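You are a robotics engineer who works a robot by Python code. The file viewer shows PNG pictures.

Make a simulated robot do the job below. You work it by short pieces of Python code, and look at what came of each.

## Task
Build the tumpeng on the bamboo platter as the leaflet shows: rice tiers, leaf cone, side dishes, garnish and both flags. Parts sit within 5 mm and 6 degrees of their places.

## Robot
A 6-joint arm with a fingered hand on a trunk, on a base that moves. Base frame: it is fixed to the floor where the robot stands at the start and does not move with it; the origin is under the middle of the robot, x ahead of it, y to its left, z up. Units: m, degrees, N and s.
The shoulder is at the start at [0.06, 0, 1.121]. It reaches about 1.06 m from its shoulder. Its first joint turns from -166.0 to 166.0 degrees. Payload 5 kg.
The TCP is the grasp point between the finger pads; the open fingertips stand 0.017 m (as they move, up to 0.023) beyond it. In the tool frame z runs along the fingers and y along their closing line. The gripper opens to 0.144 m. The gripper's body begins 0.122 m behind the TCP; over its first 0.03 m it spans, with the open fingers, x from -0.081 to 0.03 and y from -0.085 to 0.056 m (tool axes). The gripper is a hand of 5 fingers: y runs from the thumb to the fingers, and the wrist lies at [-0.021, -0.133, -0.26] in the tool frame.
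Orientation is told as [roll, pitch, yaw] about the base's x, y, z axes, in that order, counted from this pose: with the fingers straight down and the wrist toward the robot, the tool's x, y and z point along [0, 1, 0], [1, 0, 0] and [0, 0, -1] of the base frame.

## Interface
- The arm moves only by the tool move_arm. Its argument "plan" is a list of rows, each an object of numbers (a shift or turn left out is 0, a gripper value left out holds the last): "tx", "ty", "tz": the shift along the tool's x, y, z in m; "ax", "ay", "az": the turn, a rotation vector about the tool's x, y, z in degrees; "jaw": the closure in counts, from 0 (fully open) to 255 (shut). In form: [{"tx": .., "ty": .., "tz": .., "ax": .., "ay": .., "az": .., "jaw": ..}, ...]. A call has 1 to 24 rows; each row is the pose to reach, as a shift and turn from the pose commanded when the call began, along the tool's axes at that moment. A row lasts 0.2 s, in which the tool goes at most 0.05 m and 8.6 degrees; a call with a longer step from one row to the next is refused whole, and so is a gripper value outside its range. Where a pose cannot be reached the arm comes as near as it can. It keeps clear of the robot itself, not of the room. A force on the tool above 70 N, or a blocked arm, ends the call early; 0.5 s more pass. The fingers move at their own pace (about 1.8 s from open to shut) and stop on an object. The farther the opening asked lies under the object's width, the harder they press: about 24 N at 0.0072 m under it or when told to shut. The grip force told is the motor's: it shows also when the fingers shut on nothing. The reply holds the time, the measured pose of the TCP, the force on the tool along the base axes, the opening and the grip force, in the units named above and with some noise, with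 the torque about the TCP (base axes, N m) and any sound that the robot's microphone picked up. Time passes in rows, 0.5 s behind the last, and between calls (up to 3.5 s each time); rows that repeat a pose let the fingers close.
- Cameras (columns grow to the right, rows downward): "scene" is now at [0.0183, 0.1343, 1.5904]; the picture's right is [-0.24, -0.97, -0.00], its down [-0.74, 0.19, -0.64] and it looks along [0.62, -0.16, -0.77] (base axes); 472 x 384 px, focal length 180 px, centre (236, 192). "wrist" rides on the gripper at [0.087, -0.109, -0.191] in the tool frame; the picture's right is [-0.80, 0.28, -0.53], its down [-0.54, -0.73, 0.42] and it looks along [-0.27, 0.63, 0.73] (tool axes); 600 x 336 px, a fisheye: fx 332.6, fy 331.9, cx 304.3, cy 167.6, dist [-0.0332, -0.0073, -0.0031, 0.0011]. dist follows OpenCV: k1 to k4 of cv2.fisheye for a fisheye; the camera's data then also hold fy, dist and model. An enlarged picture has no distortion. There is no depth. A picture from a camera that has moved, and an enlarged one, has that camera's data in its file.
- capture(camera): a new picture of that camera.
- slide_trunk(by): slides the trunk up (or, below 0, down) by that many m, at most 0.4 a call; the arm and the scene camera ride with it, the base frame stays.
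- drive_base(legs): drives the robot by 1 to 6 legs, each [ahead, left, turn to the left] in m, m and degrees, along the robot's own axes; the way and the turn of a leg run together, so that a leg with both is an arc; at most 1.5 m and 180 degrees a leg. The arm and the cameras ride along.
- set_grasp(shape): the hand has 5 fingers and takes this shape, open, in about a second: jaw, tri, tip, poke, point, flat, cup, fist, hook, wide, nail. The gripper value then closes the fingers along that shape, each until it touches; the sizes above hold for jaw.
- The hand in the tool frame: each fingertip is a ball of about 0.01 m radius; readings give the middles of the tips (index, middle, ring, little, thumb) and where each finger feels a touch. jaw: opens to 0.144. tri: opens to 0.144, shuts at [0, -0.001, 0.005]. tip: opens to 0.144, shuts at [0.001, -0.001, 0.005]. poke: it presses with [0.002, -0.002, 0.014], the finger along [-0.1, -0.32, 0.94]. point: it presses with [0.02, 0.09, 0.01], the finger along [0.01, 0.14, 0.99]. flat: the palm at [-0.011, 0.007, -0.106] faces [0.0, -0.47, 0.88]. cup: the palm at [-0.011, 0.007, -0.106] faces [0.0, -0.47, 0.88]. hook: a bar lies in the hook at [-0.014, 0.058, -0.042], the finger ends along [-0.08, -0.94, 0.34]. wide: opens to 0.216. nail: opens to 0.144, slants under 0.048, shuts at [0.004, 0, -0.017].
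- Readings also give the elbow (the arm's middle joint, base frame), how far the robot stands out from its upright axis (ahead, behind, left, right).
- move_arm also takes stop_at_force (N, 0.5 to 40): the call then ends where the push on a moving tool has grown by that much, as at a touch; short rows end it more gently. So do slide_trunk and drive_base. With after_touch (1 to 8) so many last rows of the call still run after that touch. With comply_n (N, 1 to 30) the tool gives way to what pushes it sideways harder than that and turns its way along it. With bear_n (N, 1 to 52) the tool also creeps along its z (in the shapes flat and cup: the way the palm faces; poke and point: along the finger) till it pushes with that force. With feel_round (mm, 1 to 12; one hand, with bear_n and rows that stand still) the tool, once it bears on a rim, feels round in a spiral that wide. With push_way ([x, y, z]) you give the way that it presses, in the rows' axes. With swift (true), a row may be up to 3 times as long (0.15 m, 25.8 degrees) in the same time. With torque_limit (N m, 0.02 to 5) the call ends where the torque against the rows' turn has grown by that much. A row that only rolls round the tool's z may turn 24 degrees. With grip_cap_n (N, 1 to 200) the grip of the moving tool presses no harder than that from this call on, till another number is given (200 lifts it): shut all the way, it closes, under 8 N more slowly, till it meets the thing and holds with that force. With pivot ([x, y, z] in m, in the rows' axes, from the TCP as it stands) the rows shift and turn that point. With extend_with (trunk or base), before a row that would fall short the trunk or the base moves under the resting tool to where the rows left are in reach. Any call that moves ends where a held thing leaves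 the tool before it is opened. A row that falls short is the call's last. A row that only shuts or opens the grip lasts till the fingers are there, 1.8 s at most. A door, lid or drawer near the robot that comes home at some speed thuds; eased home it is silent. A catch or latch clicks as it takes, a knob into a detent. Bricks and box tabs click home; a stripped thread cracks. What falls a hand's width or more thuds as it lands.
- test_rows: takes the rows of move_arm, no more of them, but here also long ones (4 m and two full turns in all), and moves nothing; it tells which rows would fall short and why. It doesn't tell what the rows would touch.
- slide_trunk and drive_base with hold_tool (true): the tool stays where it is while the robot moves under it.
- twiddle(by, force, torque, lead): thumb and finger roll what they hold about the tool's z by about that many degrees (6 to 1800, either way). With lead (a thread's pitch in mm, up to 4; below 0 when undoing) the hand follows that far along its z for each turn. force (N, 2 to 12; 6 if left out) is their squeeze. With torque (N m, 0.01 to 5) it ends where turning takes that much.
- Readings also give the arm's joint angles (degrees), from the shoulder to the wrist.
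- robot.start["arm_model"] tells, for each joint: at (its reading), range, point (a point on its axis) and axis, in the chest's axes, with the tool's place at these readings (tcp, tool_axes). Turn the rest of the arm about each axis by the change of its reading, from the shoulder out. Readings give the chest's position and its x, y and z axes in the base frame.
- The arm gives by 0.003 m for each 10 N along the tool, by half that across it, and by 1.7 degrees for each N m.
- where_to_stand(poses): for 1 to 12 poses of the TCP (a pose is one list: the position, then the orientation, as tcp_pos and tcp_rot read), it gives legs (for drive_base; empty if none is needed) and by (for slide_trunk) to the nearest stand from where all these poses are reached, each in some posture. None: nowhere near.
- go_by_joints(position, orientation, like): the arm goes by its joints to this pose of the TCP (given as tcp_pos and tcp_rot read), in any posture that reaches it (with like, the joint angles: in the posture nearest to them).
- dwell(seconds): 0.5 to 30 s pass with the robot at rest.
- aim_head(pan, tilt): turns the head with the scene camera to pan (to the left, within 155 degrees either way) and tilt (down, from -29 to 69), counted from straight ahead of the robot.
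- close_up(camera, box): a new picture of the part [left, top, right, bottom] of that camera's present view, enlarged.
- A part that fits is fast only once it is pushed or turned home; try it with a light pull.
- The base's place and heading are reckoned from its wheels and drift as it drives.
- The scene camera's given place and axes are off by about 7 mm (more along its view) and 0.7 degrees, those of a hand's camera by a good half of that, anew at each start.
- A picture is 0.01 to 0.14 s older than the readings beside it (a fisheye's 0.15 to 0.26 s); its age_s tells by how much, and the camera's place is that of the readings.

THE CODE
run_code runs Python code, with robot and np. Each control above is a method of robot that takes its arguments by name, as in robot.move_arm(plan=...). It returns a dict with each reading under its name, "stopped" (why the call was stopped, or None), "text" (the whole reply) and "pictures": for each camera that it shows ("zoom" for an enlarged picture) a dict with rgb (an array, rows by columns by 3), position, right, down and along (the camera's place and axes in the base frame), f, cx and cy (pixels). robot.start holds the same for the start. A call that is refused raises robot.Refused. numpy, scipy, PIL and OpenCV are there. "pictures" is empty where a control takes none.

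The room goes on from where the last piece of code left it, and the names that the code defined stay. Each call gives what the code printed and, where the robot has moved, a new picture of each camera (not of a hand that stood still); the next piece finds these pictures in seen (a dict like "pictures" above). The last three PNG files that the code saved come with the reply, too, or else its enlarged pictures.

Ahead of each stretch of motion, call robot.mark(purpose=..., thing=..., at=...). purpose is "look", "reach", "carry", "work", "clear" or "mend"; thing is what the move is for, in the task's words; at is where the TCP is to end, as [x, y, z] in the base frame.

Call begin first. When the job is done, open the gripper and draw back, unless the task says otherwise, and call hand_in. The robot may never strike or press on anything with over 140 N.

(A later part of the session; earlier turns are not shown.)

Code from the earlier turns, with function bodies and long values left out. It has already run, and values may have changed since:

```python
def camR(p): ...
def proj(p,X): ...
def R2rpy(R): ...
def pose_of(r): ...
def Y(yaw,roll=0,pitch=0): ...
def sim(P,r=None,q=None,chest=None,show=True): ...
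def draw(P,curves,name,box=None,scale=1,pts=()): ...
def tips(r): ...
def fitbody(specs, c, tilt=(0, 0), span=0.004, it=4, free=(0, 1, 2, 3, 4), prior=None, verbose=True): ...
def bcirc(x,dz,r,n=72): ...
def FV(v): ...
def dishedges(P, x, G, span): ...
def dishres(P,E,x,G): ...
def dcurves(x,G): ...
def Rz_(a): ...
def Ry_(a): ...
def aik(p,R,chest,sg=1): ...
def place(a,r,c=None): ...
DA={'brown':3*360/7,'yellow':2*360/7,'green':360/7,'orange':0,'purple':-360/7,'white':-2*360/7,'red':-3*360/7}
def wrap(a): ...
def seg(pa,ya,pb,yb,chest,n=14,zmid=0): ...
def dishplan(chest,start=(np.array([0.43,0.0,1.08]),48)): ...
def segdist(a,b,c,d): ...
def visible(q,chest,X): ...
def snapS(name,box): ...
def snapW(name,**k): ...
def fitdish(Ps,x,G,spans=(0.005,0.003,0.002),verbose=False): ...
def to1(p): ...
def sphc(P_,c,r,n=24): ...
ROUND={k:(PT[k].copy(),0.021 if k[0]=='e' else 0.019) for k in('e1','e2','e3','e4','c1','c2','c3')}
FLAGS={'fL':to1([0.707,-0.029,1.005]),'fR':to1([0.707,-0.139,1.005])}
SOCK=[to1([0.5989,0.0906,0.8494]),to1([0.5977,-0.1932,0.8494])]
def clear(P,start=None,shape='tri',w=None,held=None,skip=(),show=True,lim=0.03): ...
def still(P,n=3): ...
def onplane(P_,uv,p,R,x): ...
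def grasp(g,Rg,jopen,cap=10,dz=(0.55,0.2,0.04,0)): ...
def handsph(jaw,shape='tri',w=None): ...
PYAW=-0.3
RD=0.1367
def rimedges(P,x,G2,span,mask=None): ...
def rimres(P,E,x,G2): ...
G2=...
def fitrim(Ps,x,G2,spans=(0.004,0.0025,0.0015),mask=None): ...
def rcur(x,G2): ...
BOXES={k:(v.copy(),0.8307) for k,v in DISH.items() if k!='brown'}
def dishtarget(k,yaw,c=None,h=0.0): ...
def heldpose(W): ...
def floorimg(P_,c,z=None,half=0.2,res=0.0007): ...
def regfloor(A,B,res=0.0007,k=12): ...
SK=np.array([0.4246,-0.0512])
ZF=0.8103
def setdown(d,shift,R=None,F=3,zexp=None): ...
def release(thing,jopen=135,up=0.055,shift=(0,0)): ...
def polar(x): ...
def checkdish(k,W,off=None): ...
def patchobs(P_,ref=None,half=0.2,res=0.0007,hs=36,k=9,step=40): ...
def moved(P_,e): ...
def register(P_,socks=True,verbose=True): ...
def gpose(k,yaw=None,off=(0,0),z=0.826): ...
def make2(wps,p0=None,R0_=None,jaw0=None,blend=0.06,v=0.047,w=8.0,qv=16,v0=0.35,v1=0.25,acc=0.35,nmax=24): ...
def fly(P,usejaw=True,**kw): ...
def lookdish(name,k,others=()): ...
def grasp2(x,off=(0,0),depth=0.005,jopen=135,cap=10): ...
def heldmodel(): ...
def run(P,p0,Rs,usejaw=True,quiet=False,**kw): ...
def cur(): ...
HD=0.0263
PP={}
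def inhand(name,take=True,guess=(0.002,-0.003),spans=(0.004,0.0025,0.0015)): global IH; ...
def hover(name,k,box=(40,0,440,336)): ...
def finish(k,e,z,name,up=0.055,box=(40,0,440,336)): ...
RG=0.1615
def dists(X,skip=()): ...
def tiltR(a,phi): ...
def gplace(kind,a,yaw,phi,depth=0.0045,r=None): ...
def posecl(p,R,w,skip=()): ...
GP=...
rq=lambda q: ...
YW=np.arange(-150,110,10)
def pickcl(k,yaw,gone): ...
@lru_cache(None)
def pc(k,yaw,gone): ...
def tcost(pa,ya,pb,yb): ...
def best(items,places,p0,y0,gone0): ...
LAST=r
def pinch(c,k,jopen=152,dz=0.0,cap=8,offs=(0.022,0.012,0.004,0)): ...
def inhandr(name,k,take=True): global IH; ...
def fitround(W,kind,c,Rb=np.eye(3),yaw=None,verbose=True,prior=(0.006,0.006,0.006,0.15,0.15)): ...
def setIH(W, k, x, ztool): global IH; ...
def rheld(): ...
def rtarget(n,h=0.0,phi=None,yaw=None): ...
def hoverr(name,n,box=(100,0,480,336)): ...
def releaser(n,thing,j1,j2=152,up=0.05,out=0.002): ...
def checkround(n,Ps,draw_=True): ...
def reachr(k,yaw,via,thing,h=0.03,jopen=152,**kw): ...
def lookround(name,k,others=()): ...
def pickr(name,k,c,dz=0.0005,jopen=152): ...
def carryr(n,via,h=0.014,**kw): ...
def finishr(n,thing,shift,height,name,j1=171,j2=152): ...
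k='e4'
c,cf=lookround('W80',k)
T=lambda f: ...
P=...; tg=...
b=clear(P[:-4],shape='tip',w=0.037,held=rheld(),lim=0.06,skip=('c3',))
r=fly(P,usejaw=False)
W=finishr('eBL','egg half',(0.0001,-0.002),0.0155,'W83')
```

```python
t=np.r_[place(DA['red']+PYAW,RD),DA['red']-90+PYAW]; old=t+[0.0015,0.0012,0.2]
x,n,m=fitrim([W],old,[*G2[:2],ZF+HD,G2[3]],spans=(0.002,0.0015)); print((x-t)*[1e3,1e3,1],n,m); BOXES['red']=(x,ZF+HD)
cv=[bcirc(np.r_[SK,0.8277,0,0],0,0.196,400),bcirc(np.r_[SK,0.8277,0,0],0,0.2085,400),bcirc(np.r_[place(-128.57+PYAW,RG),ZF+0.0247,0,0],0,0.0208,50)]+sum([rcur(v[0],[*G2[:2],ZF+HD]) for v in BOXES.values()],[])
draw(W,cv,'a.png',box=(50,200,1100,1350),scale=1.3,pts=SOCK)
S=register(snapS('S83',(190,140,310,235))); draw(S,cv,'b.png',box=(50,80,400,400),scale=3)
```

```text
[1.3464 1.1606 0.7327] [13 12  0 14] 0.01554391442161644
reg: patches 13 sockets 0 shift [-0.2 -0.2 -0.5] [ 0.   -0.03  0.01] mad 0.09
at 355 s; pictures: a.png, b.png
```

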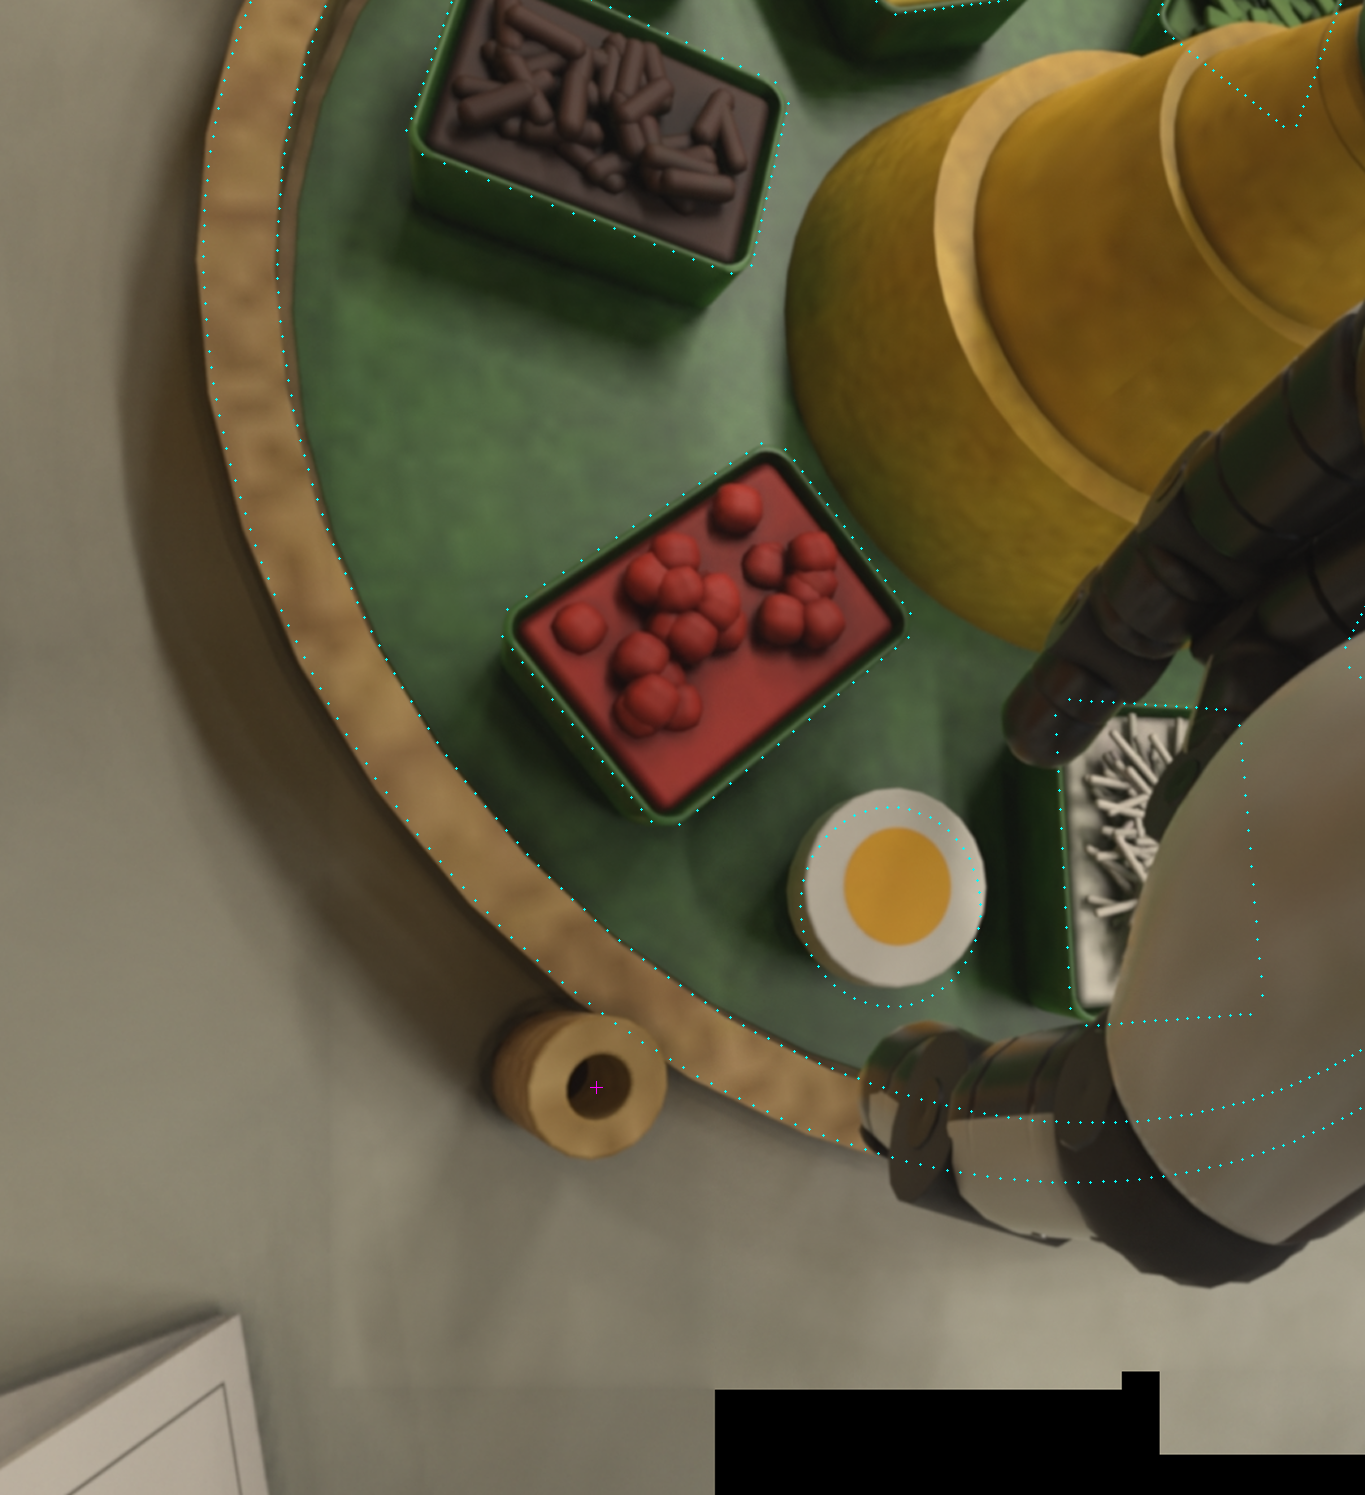

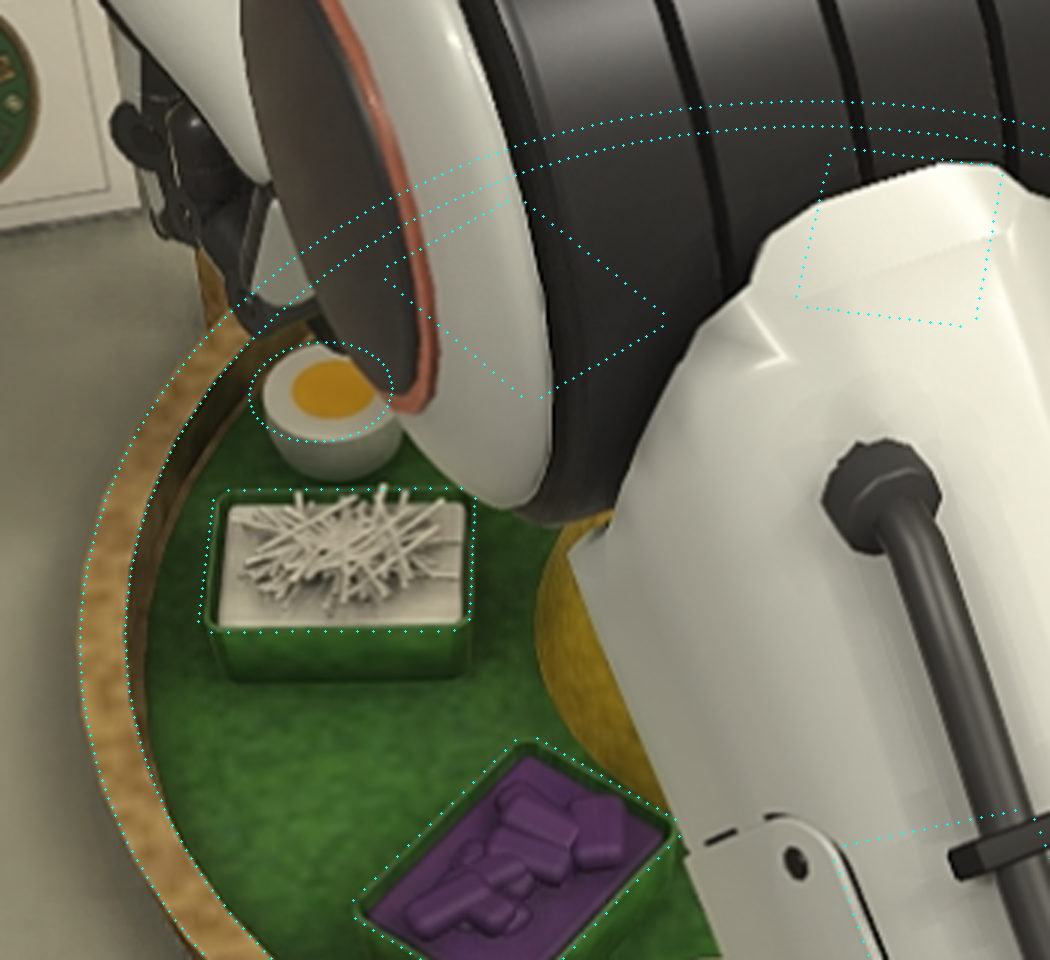

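```python
egg=ROUND['eBL'][0].copy(); tgt=np.r_[place(-128.57+PYAW,RG+0.0003),0]; dv=(tgt-egg)*[1,1,0]; dist=np.linalg.norm(dv); dv/=dist
p0,Rs=cur(); ty=-Rs[:,1]*[1,1,0]; ty/=np.linalg.norm(ty); nv=(dv+ty)/np.linalg.norm(dv+ty); print(dist,dv,ty)
JN=125; hN=0.0475
ball=np.r_[egg[:2],0.8235]-nv*(0.0203+0.008+0.0035); pN=ball-Rs@[0,hN,0.0055]; print(pN,'thumb',pN+Rs@[0,-hN,0.004],np.linalg.norm((pN+Rs@[0,-hN,0.004])[:2]-SK))
for s_ in(0,0.008): print({k:round(float(v*1e3),1) for k,v in posecl(pN+dv*s_,Rs,2*(hN-0.0105)).items() if v<0.025})
P=[(p0+(pN-p0)*[fx,fx,fz],Rs,JN) for fx,fz in((0.3,0.08),(0.8,0.3),(1,0.6),(1,0.82),(1,0.95),(1,1),(1,1),(1,1))]; sim(P); clear(P,shape='tip',lim=0.025);
```

```text
0.004526054672491047 [ 0.5193  0.8546 -0.    ] [0.6839 0.7296 0.    ]
[0.5354 0.0784 0.8395] thumb [0.5676 0.1129 0.8463] 0.21765992704712508
{'tower': 20.5, 'rim': 9.5, 'sock0': 12.8, 'white': 12.6, 'red': 5.1, 'eBL': 1.5}
{'rim': 13.9, 'sock0': 14.9, 'white': 15.0, 'red': 9.4, 'eBL': -6.5}
rows 8 min [-12.  47.   0.  55. -53. 113. 105.] max [-11.  51.   0.  57. -50. 118. 109.] step [0. 2. 0. 2. 1. 2. 1.] end [-12.  51.   0.  56. -50. 113. 109.] OK
clear: {'eBL': (1, 3, [0.002, 0.047, 0.005]), 'red': (5, 5, [0.004, 0.059, -0.012]), 'white': (13, 5, [0.004, 0.059, -0.012]), 'sock0': (13, 4, [0.0, -0.047, 0.004]), 'rim': (9, 5, [0.0, -0.047, 0.004]), 'tower': (21, 5, [0.007, 0.063, -0.046])}
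at 355 s; pictures: none, as the robot has not moved
```

```python
nv=(0.3*dv+0.7*ty); nv/=np.linalg.norm(nv)
ball=np.r_[egg[:2],0.8235]-nv*(0.0203+0.008+0.005); pN=ball-Rs@[0,hN,0.0055]
P=[(p0+(pN-p0)*[fx,fx,fz],Rs,JN) for fx,fz in((0.4,0.08),(0.9,0.28),(1,0.5),(1,0.7),(1,0.85),(1,0.95),(1,1),(1,1),(1,1))]; sim(P); clear(P,shape='tip',lim=0.025)
robot.mark(purpose='mend',thing='egg half (4 mm too far inward)',at=(pN+dv*0.009).tolist())
r=run(P,p0,Rs,stop_at_force=2.5); print(r['fingertips'],pN)
def looknudge(name):
    W0=snapW(name,nx=4,ny=2,box=(100,0,480,336)); W=register(W0); checkround('eBL',[W],False); e=ROUND['eBL'][0]
    p,R=pose_of(LAST); Rc0,Rc=camR(W0),camR(W); T=W['position']+(tips(LAST)-W0['position'])@Rc0@Rc.T
    print('index',T[0],'gap %.1f'%((np.linalg.norm((T[0]-e)[:2])-0.0203-0.008)*1e3),'by reading %.1f'%((np.linalg.norm((tips(LAST)[0]-e)[:2])-0.0283)*1e3))
    u=proj(W,e)[0]; draw(W,[sphc(W,T[0],0.009,40),bcirc(np.r_[place(-128.57+PYAW,RG),ZF+0.0247,0,0],0,0.0208,50)],'a.png',box=(u[0]-250,u[1]-280,u[0]+250,u[1]+220),scale=2.2); return W
W=looknudge('W84')
```

```text
rows 9 min [-12.  47.   0.  55. -53. 113. 105.] max [-11.  51.   0.  57. -50. 118. 109.] step [0. 2. 0. 1. 1. 1. 1.] end [-12.  51.   0.  57. -50. 113. 109.] OK
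clear: {'eBL': (2, 4, [0.002, 0.047, 0.005]), 'white': (11, 6, [0.004, 0.059, -0.012]), 'red': (6, 6, [0.004, 0.059, -0.012]), 'sock0': (14, 6, [0.0, -0.051, -0.005]), 'rim': (9, 6, [0.0, -0.047, 0.004]), 'tower': (19, 6, [0.007, 0.063, -0.046])}
stopped: None | t=357.4 tcp_pos=[0.5342, 0.0771, 0.8404] tcp_rot=[-1.1, 13.0, -133.2] force=[0.3, -0.2, -0.1] wrist_torque=[-0.01, -0.03, 0.04] width=0.0707 grasp_force=0.1 joint angles=[-11.6, 51.2, 0.0, 56.4, -50.2, 113.4, 108.8] chest position=[-0.1782, 0.0005, 1.0213]
[[-0.0004, 0.0475, 0.006], [-0.013, -0.005, -0.0666], [-0.0348, -0.0101, -0.0786], [-0.0514, -0.013, -0.0883], [0.0001, -0.0476, 0.0038]] [0.5334 0.078  0.8395]
reg: patches 3 sockets 1 shift [-0.4  1.6  1.1] [-0.01  0.1  -0.15] mad 0.18
eBL wrist error [-2.  -3.5] r 0.0125 m 0.03
index [0.5022 0.0466 0.8252] gap 4.4 by reading 5.3
at 357 s; pictures: scene, wrist, a.png
```

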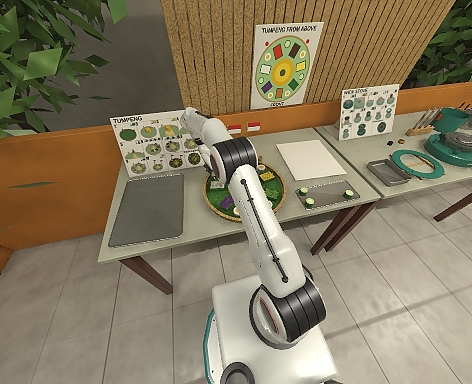

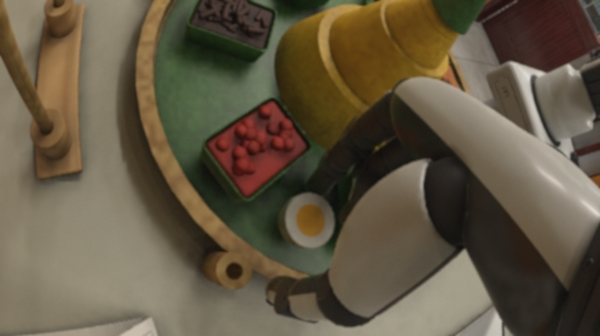

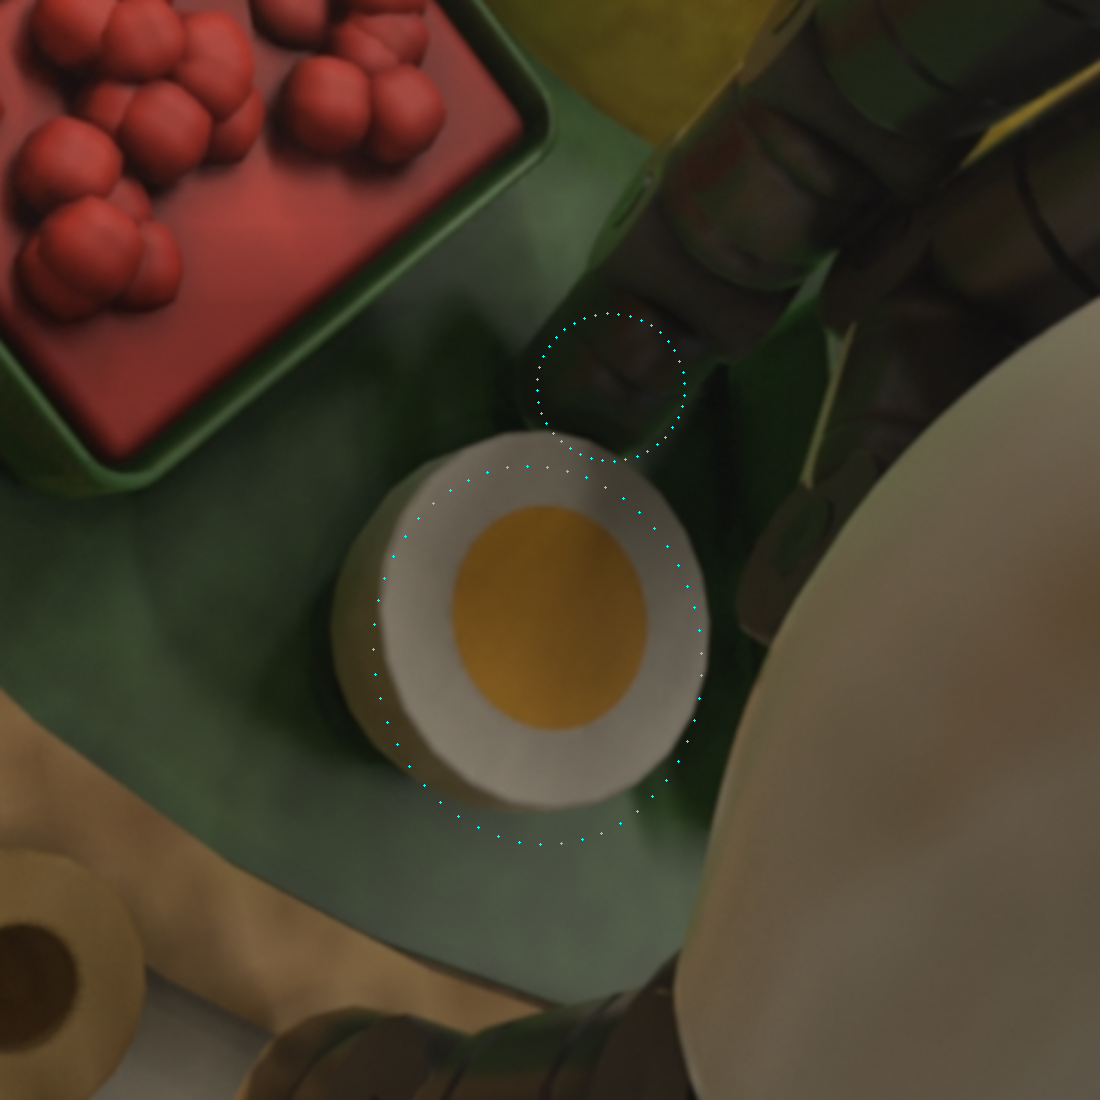

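```python
p0,Rs=cur(); P=[(p0+dv*s_-[0,0,min(s_,0.004)*0.25],Rs,JN) for s_ in(0.0025,0.005,0.007,0.009,0.009,0.009,0.009)]
r=run(P,p0,Rs,usejaw=False,stop_at_force=3); W=looknudge('W85')
```

```text
stopped: None | t=359.0 tcp_pos=[0.5387, 0.0854, 0.8379] tcp_rot=[-1.1, 13.0, -133.2] force=[-0.4, -0.5, -0.3] wrist_torque=[0.04, 0.03, -0.02] width=0.0709 grasp_force=0.2 joint angles=[-12.2, 52.7, 0.0, 54.0, -50.8, 114.9, 108.3] chest position=[-0.1782, 0.0005, 1.0213]
reg: patches 3 sockets 1 shift [-0.5  0.4  0.8] [-0.06  0.1  -0.14] mad 0.19
eBL wrist error [1.4 0.9] r 0.0125 m 0.05
index [0.5067 0.0535 0.8225] gap 1.9 by reading 1.6
at 359 s; pictures: scene, wrist, a.png
```

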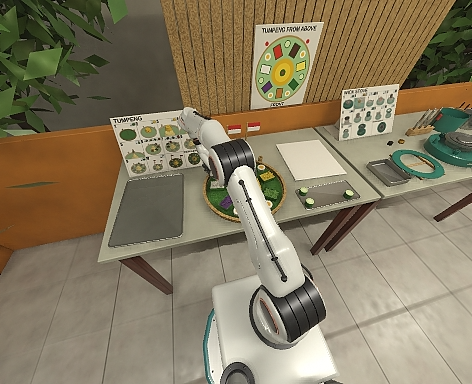

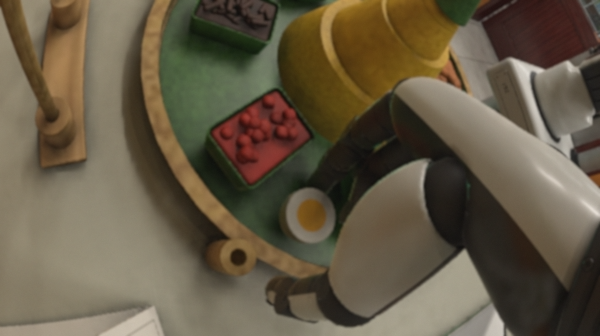

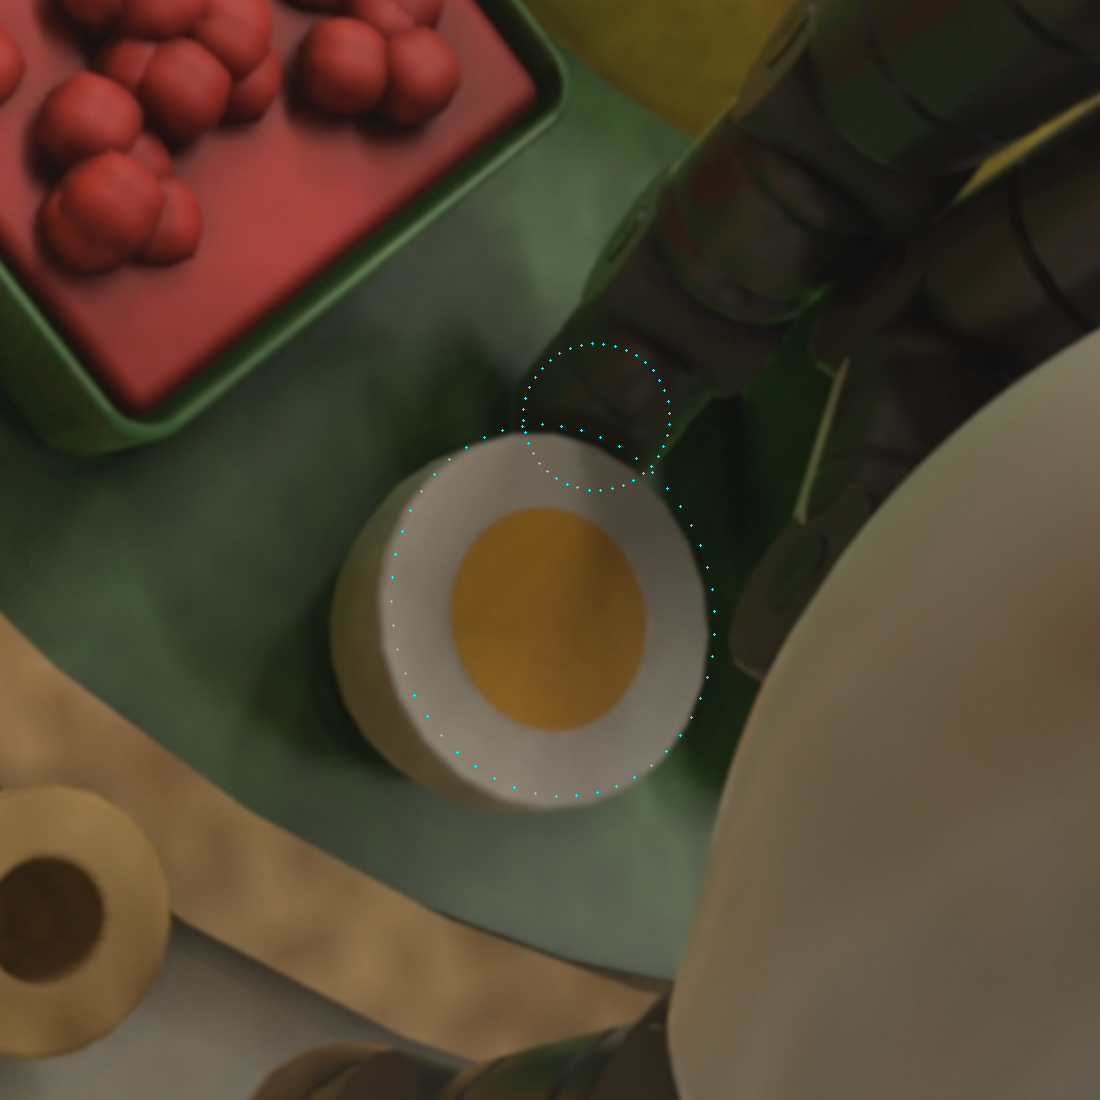

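```python
p0,Rs=cur(); robot.mark(purpose='clear',thing='egg half',at=(p0-dv*0.004+[0,0,0.045]).tolist())
P=[(p0-dv*s_+[0,0,z],Rs,JN) for s_,z in((0.003,0.0005),(0.0045,0.004),(0.0045,0.012),(0.004,0.028),(0.002,0.045))]; clear(P,shape='tip',lim=0.02); r=run(P,p0,Rs,usejaw=False)
k='c2'; T=lambda f:tiltR(-128.57,13*f)
P,g=reachr(k,-108,[((0.525,0.105,0.925),T(0.85)@Y(-131)),((0.42,0.125,0.95),T(0.6)@Y(-126)),((0.29,0.03,0.96),T(0.3)@Y(-120)),((0.25,-0.27,0.925),Y(-110))],'cucumber slice',jopen=158)
b=clear(P[2:-3],start=P[1],shape='tip',lim=0.06)
```

```text
clear: {'rim': (11, 0, [0.0, -0.047, 0.004]), 'sock0': (14, 1, [0.0, -0.047, 0.004]), 'white': (13, 1, [0.004, 0.059, -0.012]), 'red': (8, 1, [0.004, 0.059, -0.012]), 'eBL': (0, 0, [0.002, 0.047, 0.005])}
stopped: None | t=360.5 tcp_pos=[0.5379, 0.0842, 0.8843] tcp_rot=[-1.1, 13.1, -133.2] force=[0.0, -0.3, -0.3] wrist_torque=[0.02, 0.01, -0.01] width=0.0709 grasp_force=0.0 joint angles=[-12.0, 50.6, 0.0, 51.2, -55.0, 122.0, 103.1] chest position=[-0.1782, 0.0006, 1.0212]
rows 18 min [-20.  -0.   0.  51. -64.  63.  90.] max [ 26.  51.   0. 122. -55. 126. 108.] step [ 6.  8.  0. 11.  2.  6.  3.] end [ 26.  10.   0. 122. -64.  63.  96.] OK
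clear: {'white': (35, 0, [0.002, 0.047, 0.005]), 'red': (36, 0, [0.002, 0.047, 0.005]), 'eBL': (29, 0, [0.002, 0.047, 0.005]), 'c2': (21, 17, [0.0, -0.038, 0.004])}
min j6 63.0
clear: {'white': (56, 0, [0.002, 0.047, 0.005])}
at 360 s; pictures: scene, wrist
```

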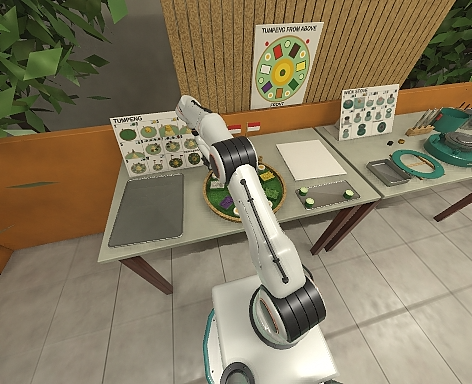

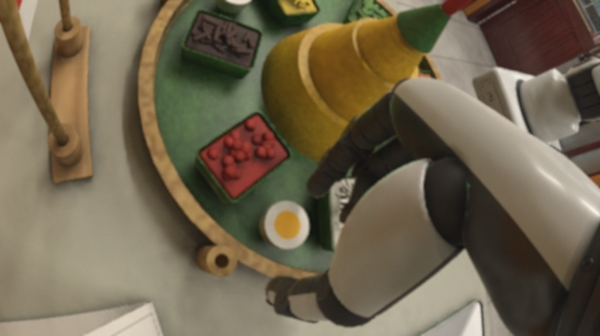

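```python
W=register(snapW('W86',nx=4,ny=2,box=(100,0,480,336))); checkround('eBL',[W],False)
assert np.linalg.norm(ROUND['eBL'][0][:2]-place(-128.57+PYAW,RG))<0.003
robot.mark(purpose='reach',thing='cucumber slice',at=g.tolist())
r=fly(P); c,cf=lookround('W87',k)
S=register(snapS('S87',(190,140,310,235)))
for n in('eFR','eFL','eBR','eBL'): checkround(n,[S],False)
draw(S,[bcirc(np.r_[place(GP[n][1]+PYAW,RG),ZF+0.0247,0,0],0,0.0208,30) for n in('eFR','eFL','eBR','eBL')],'b.png',box=(50,80,650,520),scale=2.2)
```

```text
reg: patches 4 sockets 1 shift [-0.1 -0.6 -2.3] [-0.01  0.04 -0.16] mad 0.26
eBL wrist error [1.3 1.3] r 0.0125 m 0.04
stopped: None | t=365.3 tcp_pos=[0.2479, -0.3208, 0.8608] tcp_rot=[0.2, -0.2, -108.1] force=[-0.5, 0.8, 0.9] wrist_torque=[-0.02, -0.02, 0.0] width=0.0544 grasp_force=0.1 joint angles=[25.5, 9.6, 0.0, 121.9, -64.9, 63.2, 96.7] chest position=[-0.1796, 0.0003, 1.0199]
body [ 0.2559 -0.3155  0.841 ] tilt [ 0.08 -1.49] mad 0.19
c2 plane [0.8 1.2 0. ] r 0.00894 m 0.03 free [5.5 4.5 9.5] in tool [ 0.0024 -0.003   0.0293] [ 0.0059 -0.0076  0.0198]
reg: patches 21 sockets 1 shift [0.7 0.2 0.1] [-0.03  0.04 -0.  ] mad 0.07
eFR scene error [ 2.3 -1. ] r 0.0124 m 0.15
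eFL scene error [ 0.3 -0.9] r 0.0123 m 0.12
eBR scene error [2.  1.7] r 0.0124 m 0.22
eBL scene error [3.2 0.6] r 0.0123 m 0.22
at 365 s; pictures: scene, wrist, a.png, b.png
```

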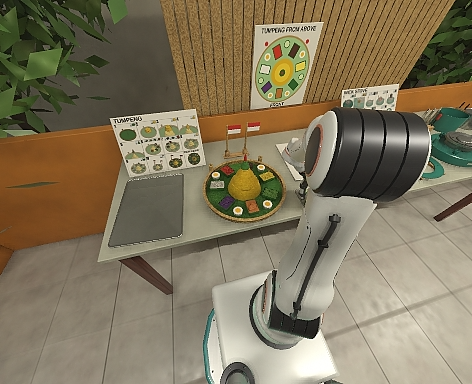

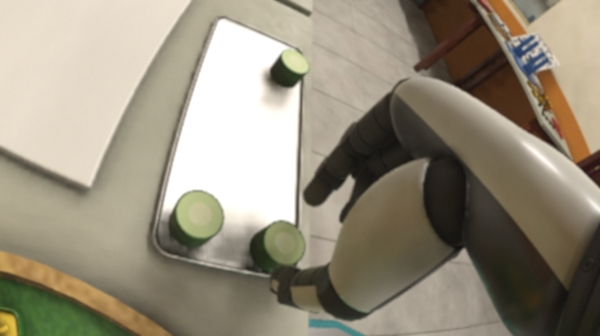

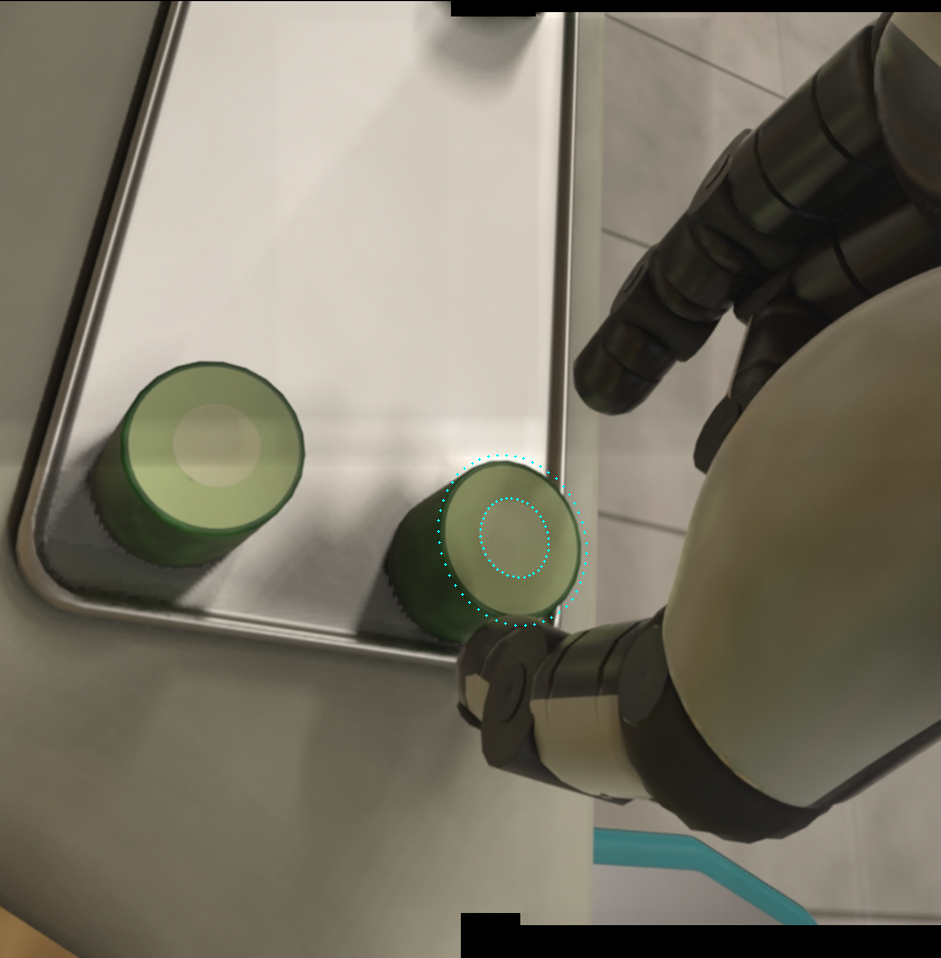

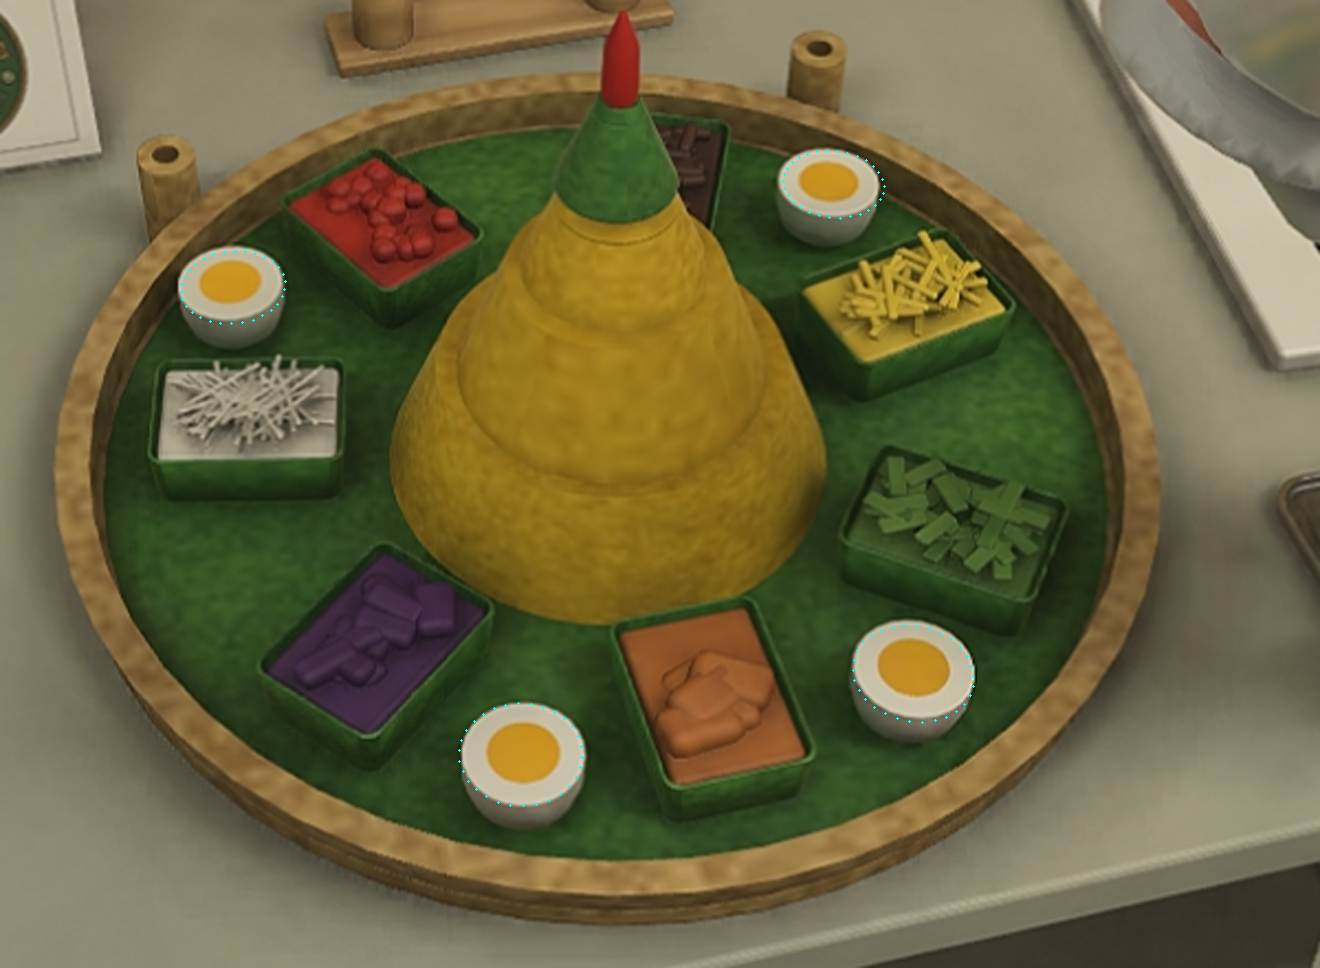

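```python
def fitround(W,kind,c,Rb=np.eye(3),yaw=None,verbose=True,prior=(0.006,0.006,0.006,0.15,0.15)):
    yaw=R2rpy(pose_of(LAST)[1])[2] if yaw is None else yaw; u=Rb[:,2]; t=np.degrees([-u[1],u[0]])
    sp=[(W,0,0.01236,[(0,360)],None),(W,0,0.0208,[(yaw-110,yaw+150)],None)] if kind=='e' else [(W,0,0.0089,[(0,360)],(0,0,-1)),(W,0,0.01745,[(yaw-110,yaw+150)],(-1,-0.5,-0.5))]
    return fitbody(sp,c,tilt=t,span=0.0015,it=6,prior=prior,verbose=verbose)
x=fitround(FV('W87'),'c',c,prior=(0.01,0.01,0.01,0.01,0.01)); print((x[:3]-c)*1e3)
assert np.linalg.norm(x[:3]-c)<0.003
pickr('W88',k,(c+x[:3])/2,dz=0.0,jopen=158)
GP['cL']=('c',-77.14,-83,10); T=lambda f:tiltR(-77.14,10*f)
P,tg=carryr('cL',[((0.265,-0.1,0.93),T(0.2)@Y(-100)),((0.30,0.08,0.935),T(0.6)@Y(-90)),lambda t:(t+[-0.008,0.008,0.065],T(1)@Y(-84))],blend=0.06,v=0.046); b=clear(P[2:-4],start=P[1],shape='tip',w=0.033,held=rheld(),lim=0.06)
```

```text
body [ 0.251  -0.3189  0.8309] tilt [0.25 0.14] mad 0.06
[-0.2155 -0.1259 -0.5816]
rows 6 min [ 25.  10.   0. 122. -66.  60.  97.] max [ 26.  13.   0. 123. -65.  63. 101.] step [0. 1. 0. 0. 0. 1. 2.] end [ 25.  13.   0. 123. -66.  60. 101.] OK
clear: {}
stopped: None | t=368.3 tcp_pos=[0.2512, -0.3191, 0.8297] tcp_rot=[0.2, -0.2, -108.1] force=[0.1, -0.4, 0.3] wrist_torque=[-0.01, -0.01, 0.05] width=0.0329 grasp_force=5.1 joint angles=[25.0, 13.0, 0.0, 122.7, -66.2, 60.2, 101.8] chest position=[-0.1796, 0.0003, 1.0199]
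  > touch: [[-0.0001, 0.0182, 0.006], -, -, -, [-0.0006, -0.0199, 0.0042]]
[[0.0011, 0.0258, 0.0065], [-0.012, -0.0056, -0.0768], [-0.0002, -0.0292, 0.0034]]
body [ 0.251  -0.3171  0.8314] tilt [0.46 0.02] mad 0.08
plane [-0.0009 -0.0018 -0.0018] r 0.00893 free [-0.0008 -0.0019 -0.0017]
in tool [-0.0008 -0.0019 -0.0017]
at place {'tower': 19.4, 'rim': 4.5, 'purple': 10.8, 'white': 10.6}
rows 16 min [-23.  -3.   0. 103. -66.  60.  91.] max [ 25.  20.   0. 125. -51.  92. 102.] step [6. 5. 0. 6. 2. 5. 4.] end [-21.  20.   0. 105. -51.  77.  96.] OK
min j6 60.0
clear: {'c1': (33, 0, [0.014, -0.007, 0.001]), 'purple': (19, 15, [0.003, 0.035, -0.006]), 'rim': (17, 15, [-0.001, -0.018, 0.022]), 'white': (19, 15, [0.003, 0.035, -0.006]), 'tower': (29, 15, [0.006, 0.046, -0.035])}
clear: {'c1': (45, 0, [0.014, 0.003, 0.022]), 'rim': (56, 1, [0.008, -0.015, 0.022]), 'green': (53, 2, [0.014, -0.007, 0.022]), 'eFR': (59, 3, [-0.001, -0.018, 0.022]), 'orange': (59, 4, [-0.001, -0.018, 0.022]), 'purple': (53, 9, [-0.001, 0.014, 0.022])}
at 368 s; pictures: scene, wrist, a.png
```

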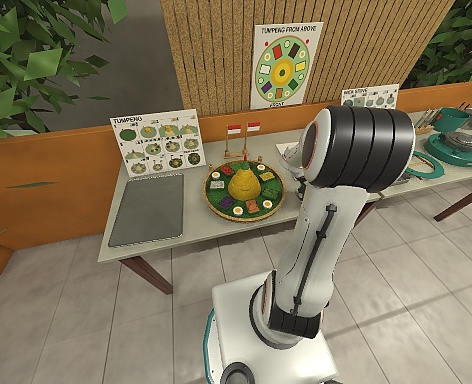

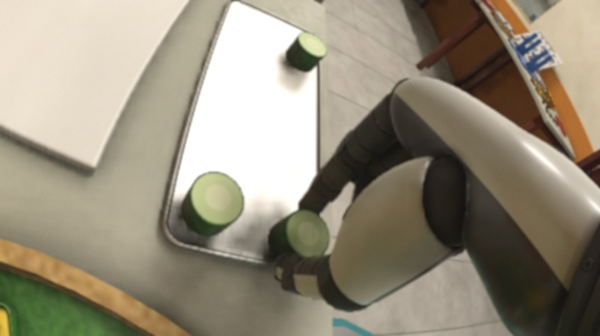

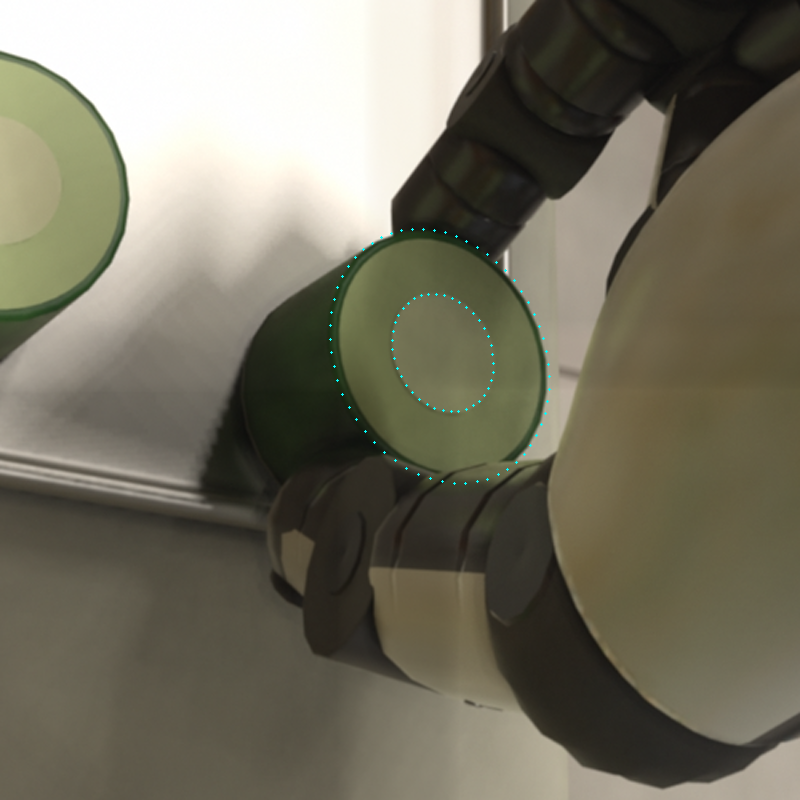

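```python
robot.mark(purpose='carry',thing='cucumber slice',at=(tg-[0,0,0.014]).tolist())
r=fly(P,usejaw=False); print([r['fingertips'][i] for i in(0,4)])
o,W=hoverr('W89','cL')
```

```text
stopped: None | t=372.8 tcp_pos=[0.3932, 0.1016, 0.8527] tcp_rot=[-1.0, 9.9, -83.5] force=[-0.1, 0.5, 0.0] wrist_torque=[0.02, -0.01, 0.01] width=0.0319 grasp_force=8.4 joint angles=[-21.0, 20.5, 0.0, 104.6, -50.6, 77.5, 96.4] chest position=[-0.1792, 0.0011, 1.0205]
  > touch: [[-0.0004, 0.0181, 0.0054], -, -, -, [-0.0008, -0.0194, 0.0036]]
[[0.0001, 0.0251, 0.0053], [0.0002, -0.0275, 0.0042]]
reg: patches 5 sockets 1 shift [-0.2  2.4  1.7] [-0.03  0.01 -0.07] mad 0.12
body [0.3911 0.1029 0.8554] tilt [9.37 2.49] mad 0.06
rigid to go [-0.4 -1.6] height 15.0 axis [ 0.04  -0.171  0.984]
ray+tilt to go [-0.4 -1.1] height 15.3 axis [ 0.043 -0.163  0.986]
free to go [-0.4 -1.1] height 15.3 axis [ 0.043 -0.163  0.986]
at 373 s; pictures: scene, wrist, a.png
```

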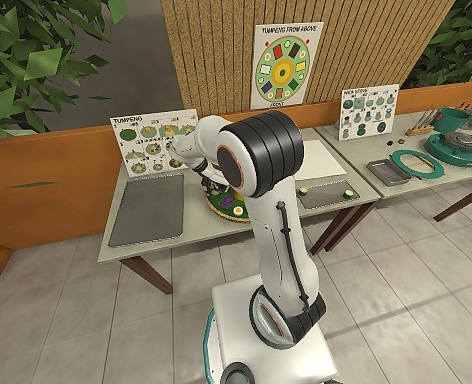

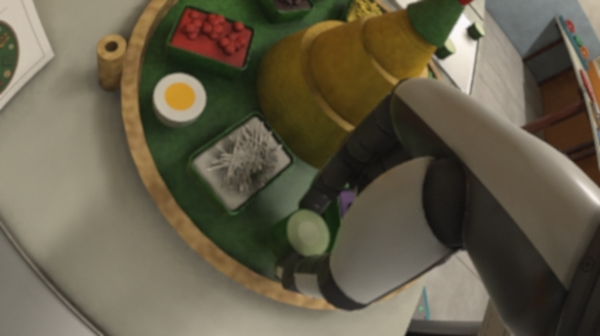

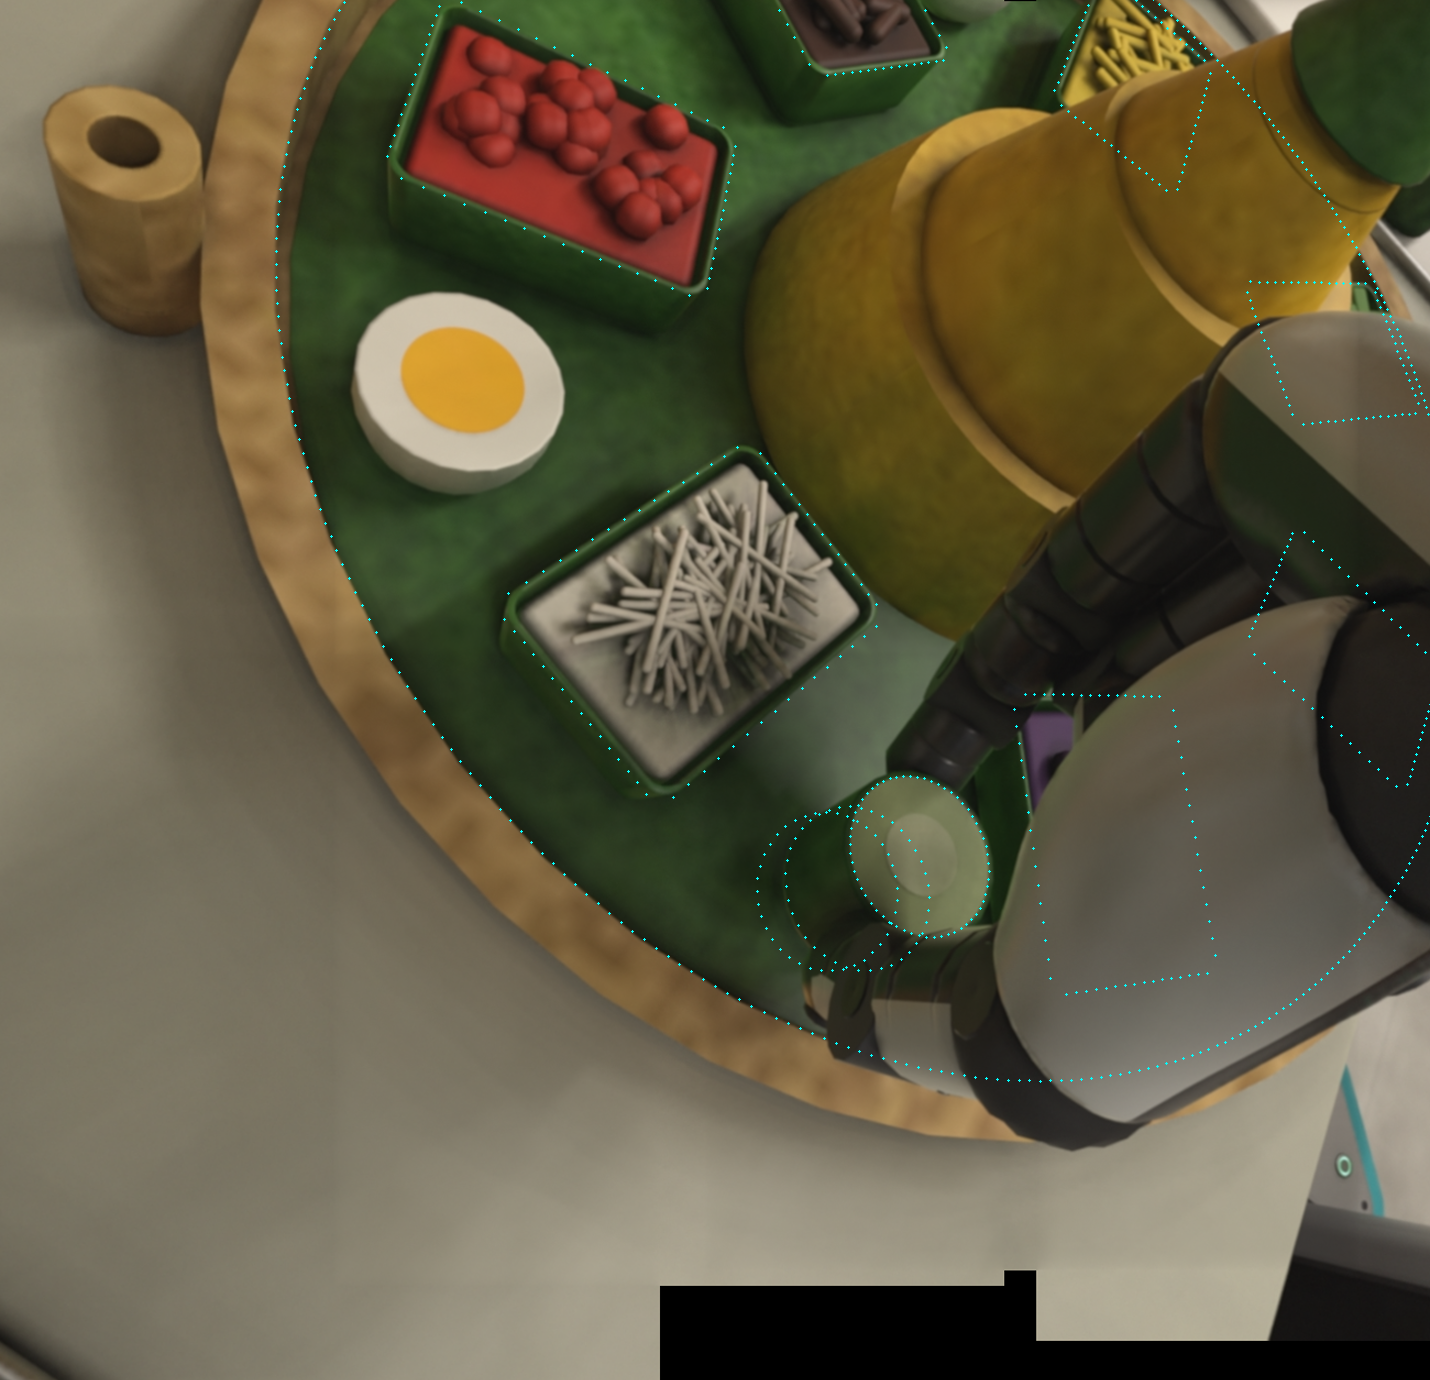

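```python
W=finishr('cL','cucumber slice',(-0.0004,0.0007),0.0152,'W90',j1=174,j2=158); checkround('eBL',[W],False)
k='c3'; T=lambda f:tiltR(-77.14,10*f)
P,g=reachr(k,0,[((0.36,0.115,0.925),T(0.8)@Y(-80)),((0.28,0.0,0.94),T(0.4)@Y(-62)),((0.255,-0.40,0.925),Y(-12))],'cucumber slice',jopen=158)
b=clear(P[2:-3],start=P[1],shape='tip',lim=0.06)
```

```text
rows 7 min [-21.  20.   0. 105. -51.  75.  96.] max [-21.  22.   0. 106. -50.  78.  99.] step [0. 0. 0. 0. 0. 1. 0.] end [-21.  22.   0. 106. -50.  75.  99.] OK
stopped: stopped in row 7: the force on the tool changed by as much as was asked; the commanded pose now lies on the row's line, as far along as the tool got | t=374.6 tcp_pos=[0.3937, 0.1032, 0.8374] tcp_rot=[-1.0, 9.9, -83.5] force=[0.6, 0.1, 0.6] wrist_torque=[-0.02, 0.02, -0.05] width=0.0309 grasp_force=7.9 joint angles=[-21.1, 21.9, 0.0, 105.2, -50.3, 75.6, 98.2] chest position=[-0.1791, 0.0011, 1.0204]
  > touch: [[-0.0013, 0.0178, 0.0064], -, -, -, [-0.0008, -0.0193, 0.0037]]
[[0.0001, 0.0251, 0.0053], [0.0009, -0.0278, 0.0043]]
stopped: None | t=377.6 tcp_pos=[0.3907, 0.1071, 0.8886] tcp_rot=[-1.0, 9.9, -83.5] force=[-0.5, 0.3, 0.9] wrist_torque=[-0.01, -0.01, 0.0] width=0.0548 grasp_force=0.1 joint angles=[-21.6, 18.0, 0.0, 102.6, -51.5, 82.9, 92.6] chest position=[-0.1792, 0.0011, 1.0205]
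reg: patches 6 sockets 1 shift [-1.2  2.3  0.9] [-0.04  0.07 -0.03] mad 0.11
cL wrist error [-1.5 -2.1] r 0.0090 m 0.04
eBL wrist error [2.2 0.2] r 0.0124 m 0.03
rows 22 min [ -23.  -20.    0.   87.  -57.   27. -109.] max [ 67.  33.   0. 139.  31.  83.  93.] step [10.  8.  0.  8. 11. 10. 15.] end [  67.   33.    0.   87.   28.   62. -109.] OK
clear: {'purple': (38, 0, [0.002, 0.038, 0.005]), 'cL': (36, 0, [0.002, 0.038, 0.005]), 'c3': (21, 21, [0.0, -0.038, 0.004])}
min j6 27.0
clear: {'tower': (58, 1, [0.004, 0.05, -0.012]), 'purple': (58, 0, [0.002, 0.038, 0.005])}
at 378 s; pictures: scene, wrist, a.png
```

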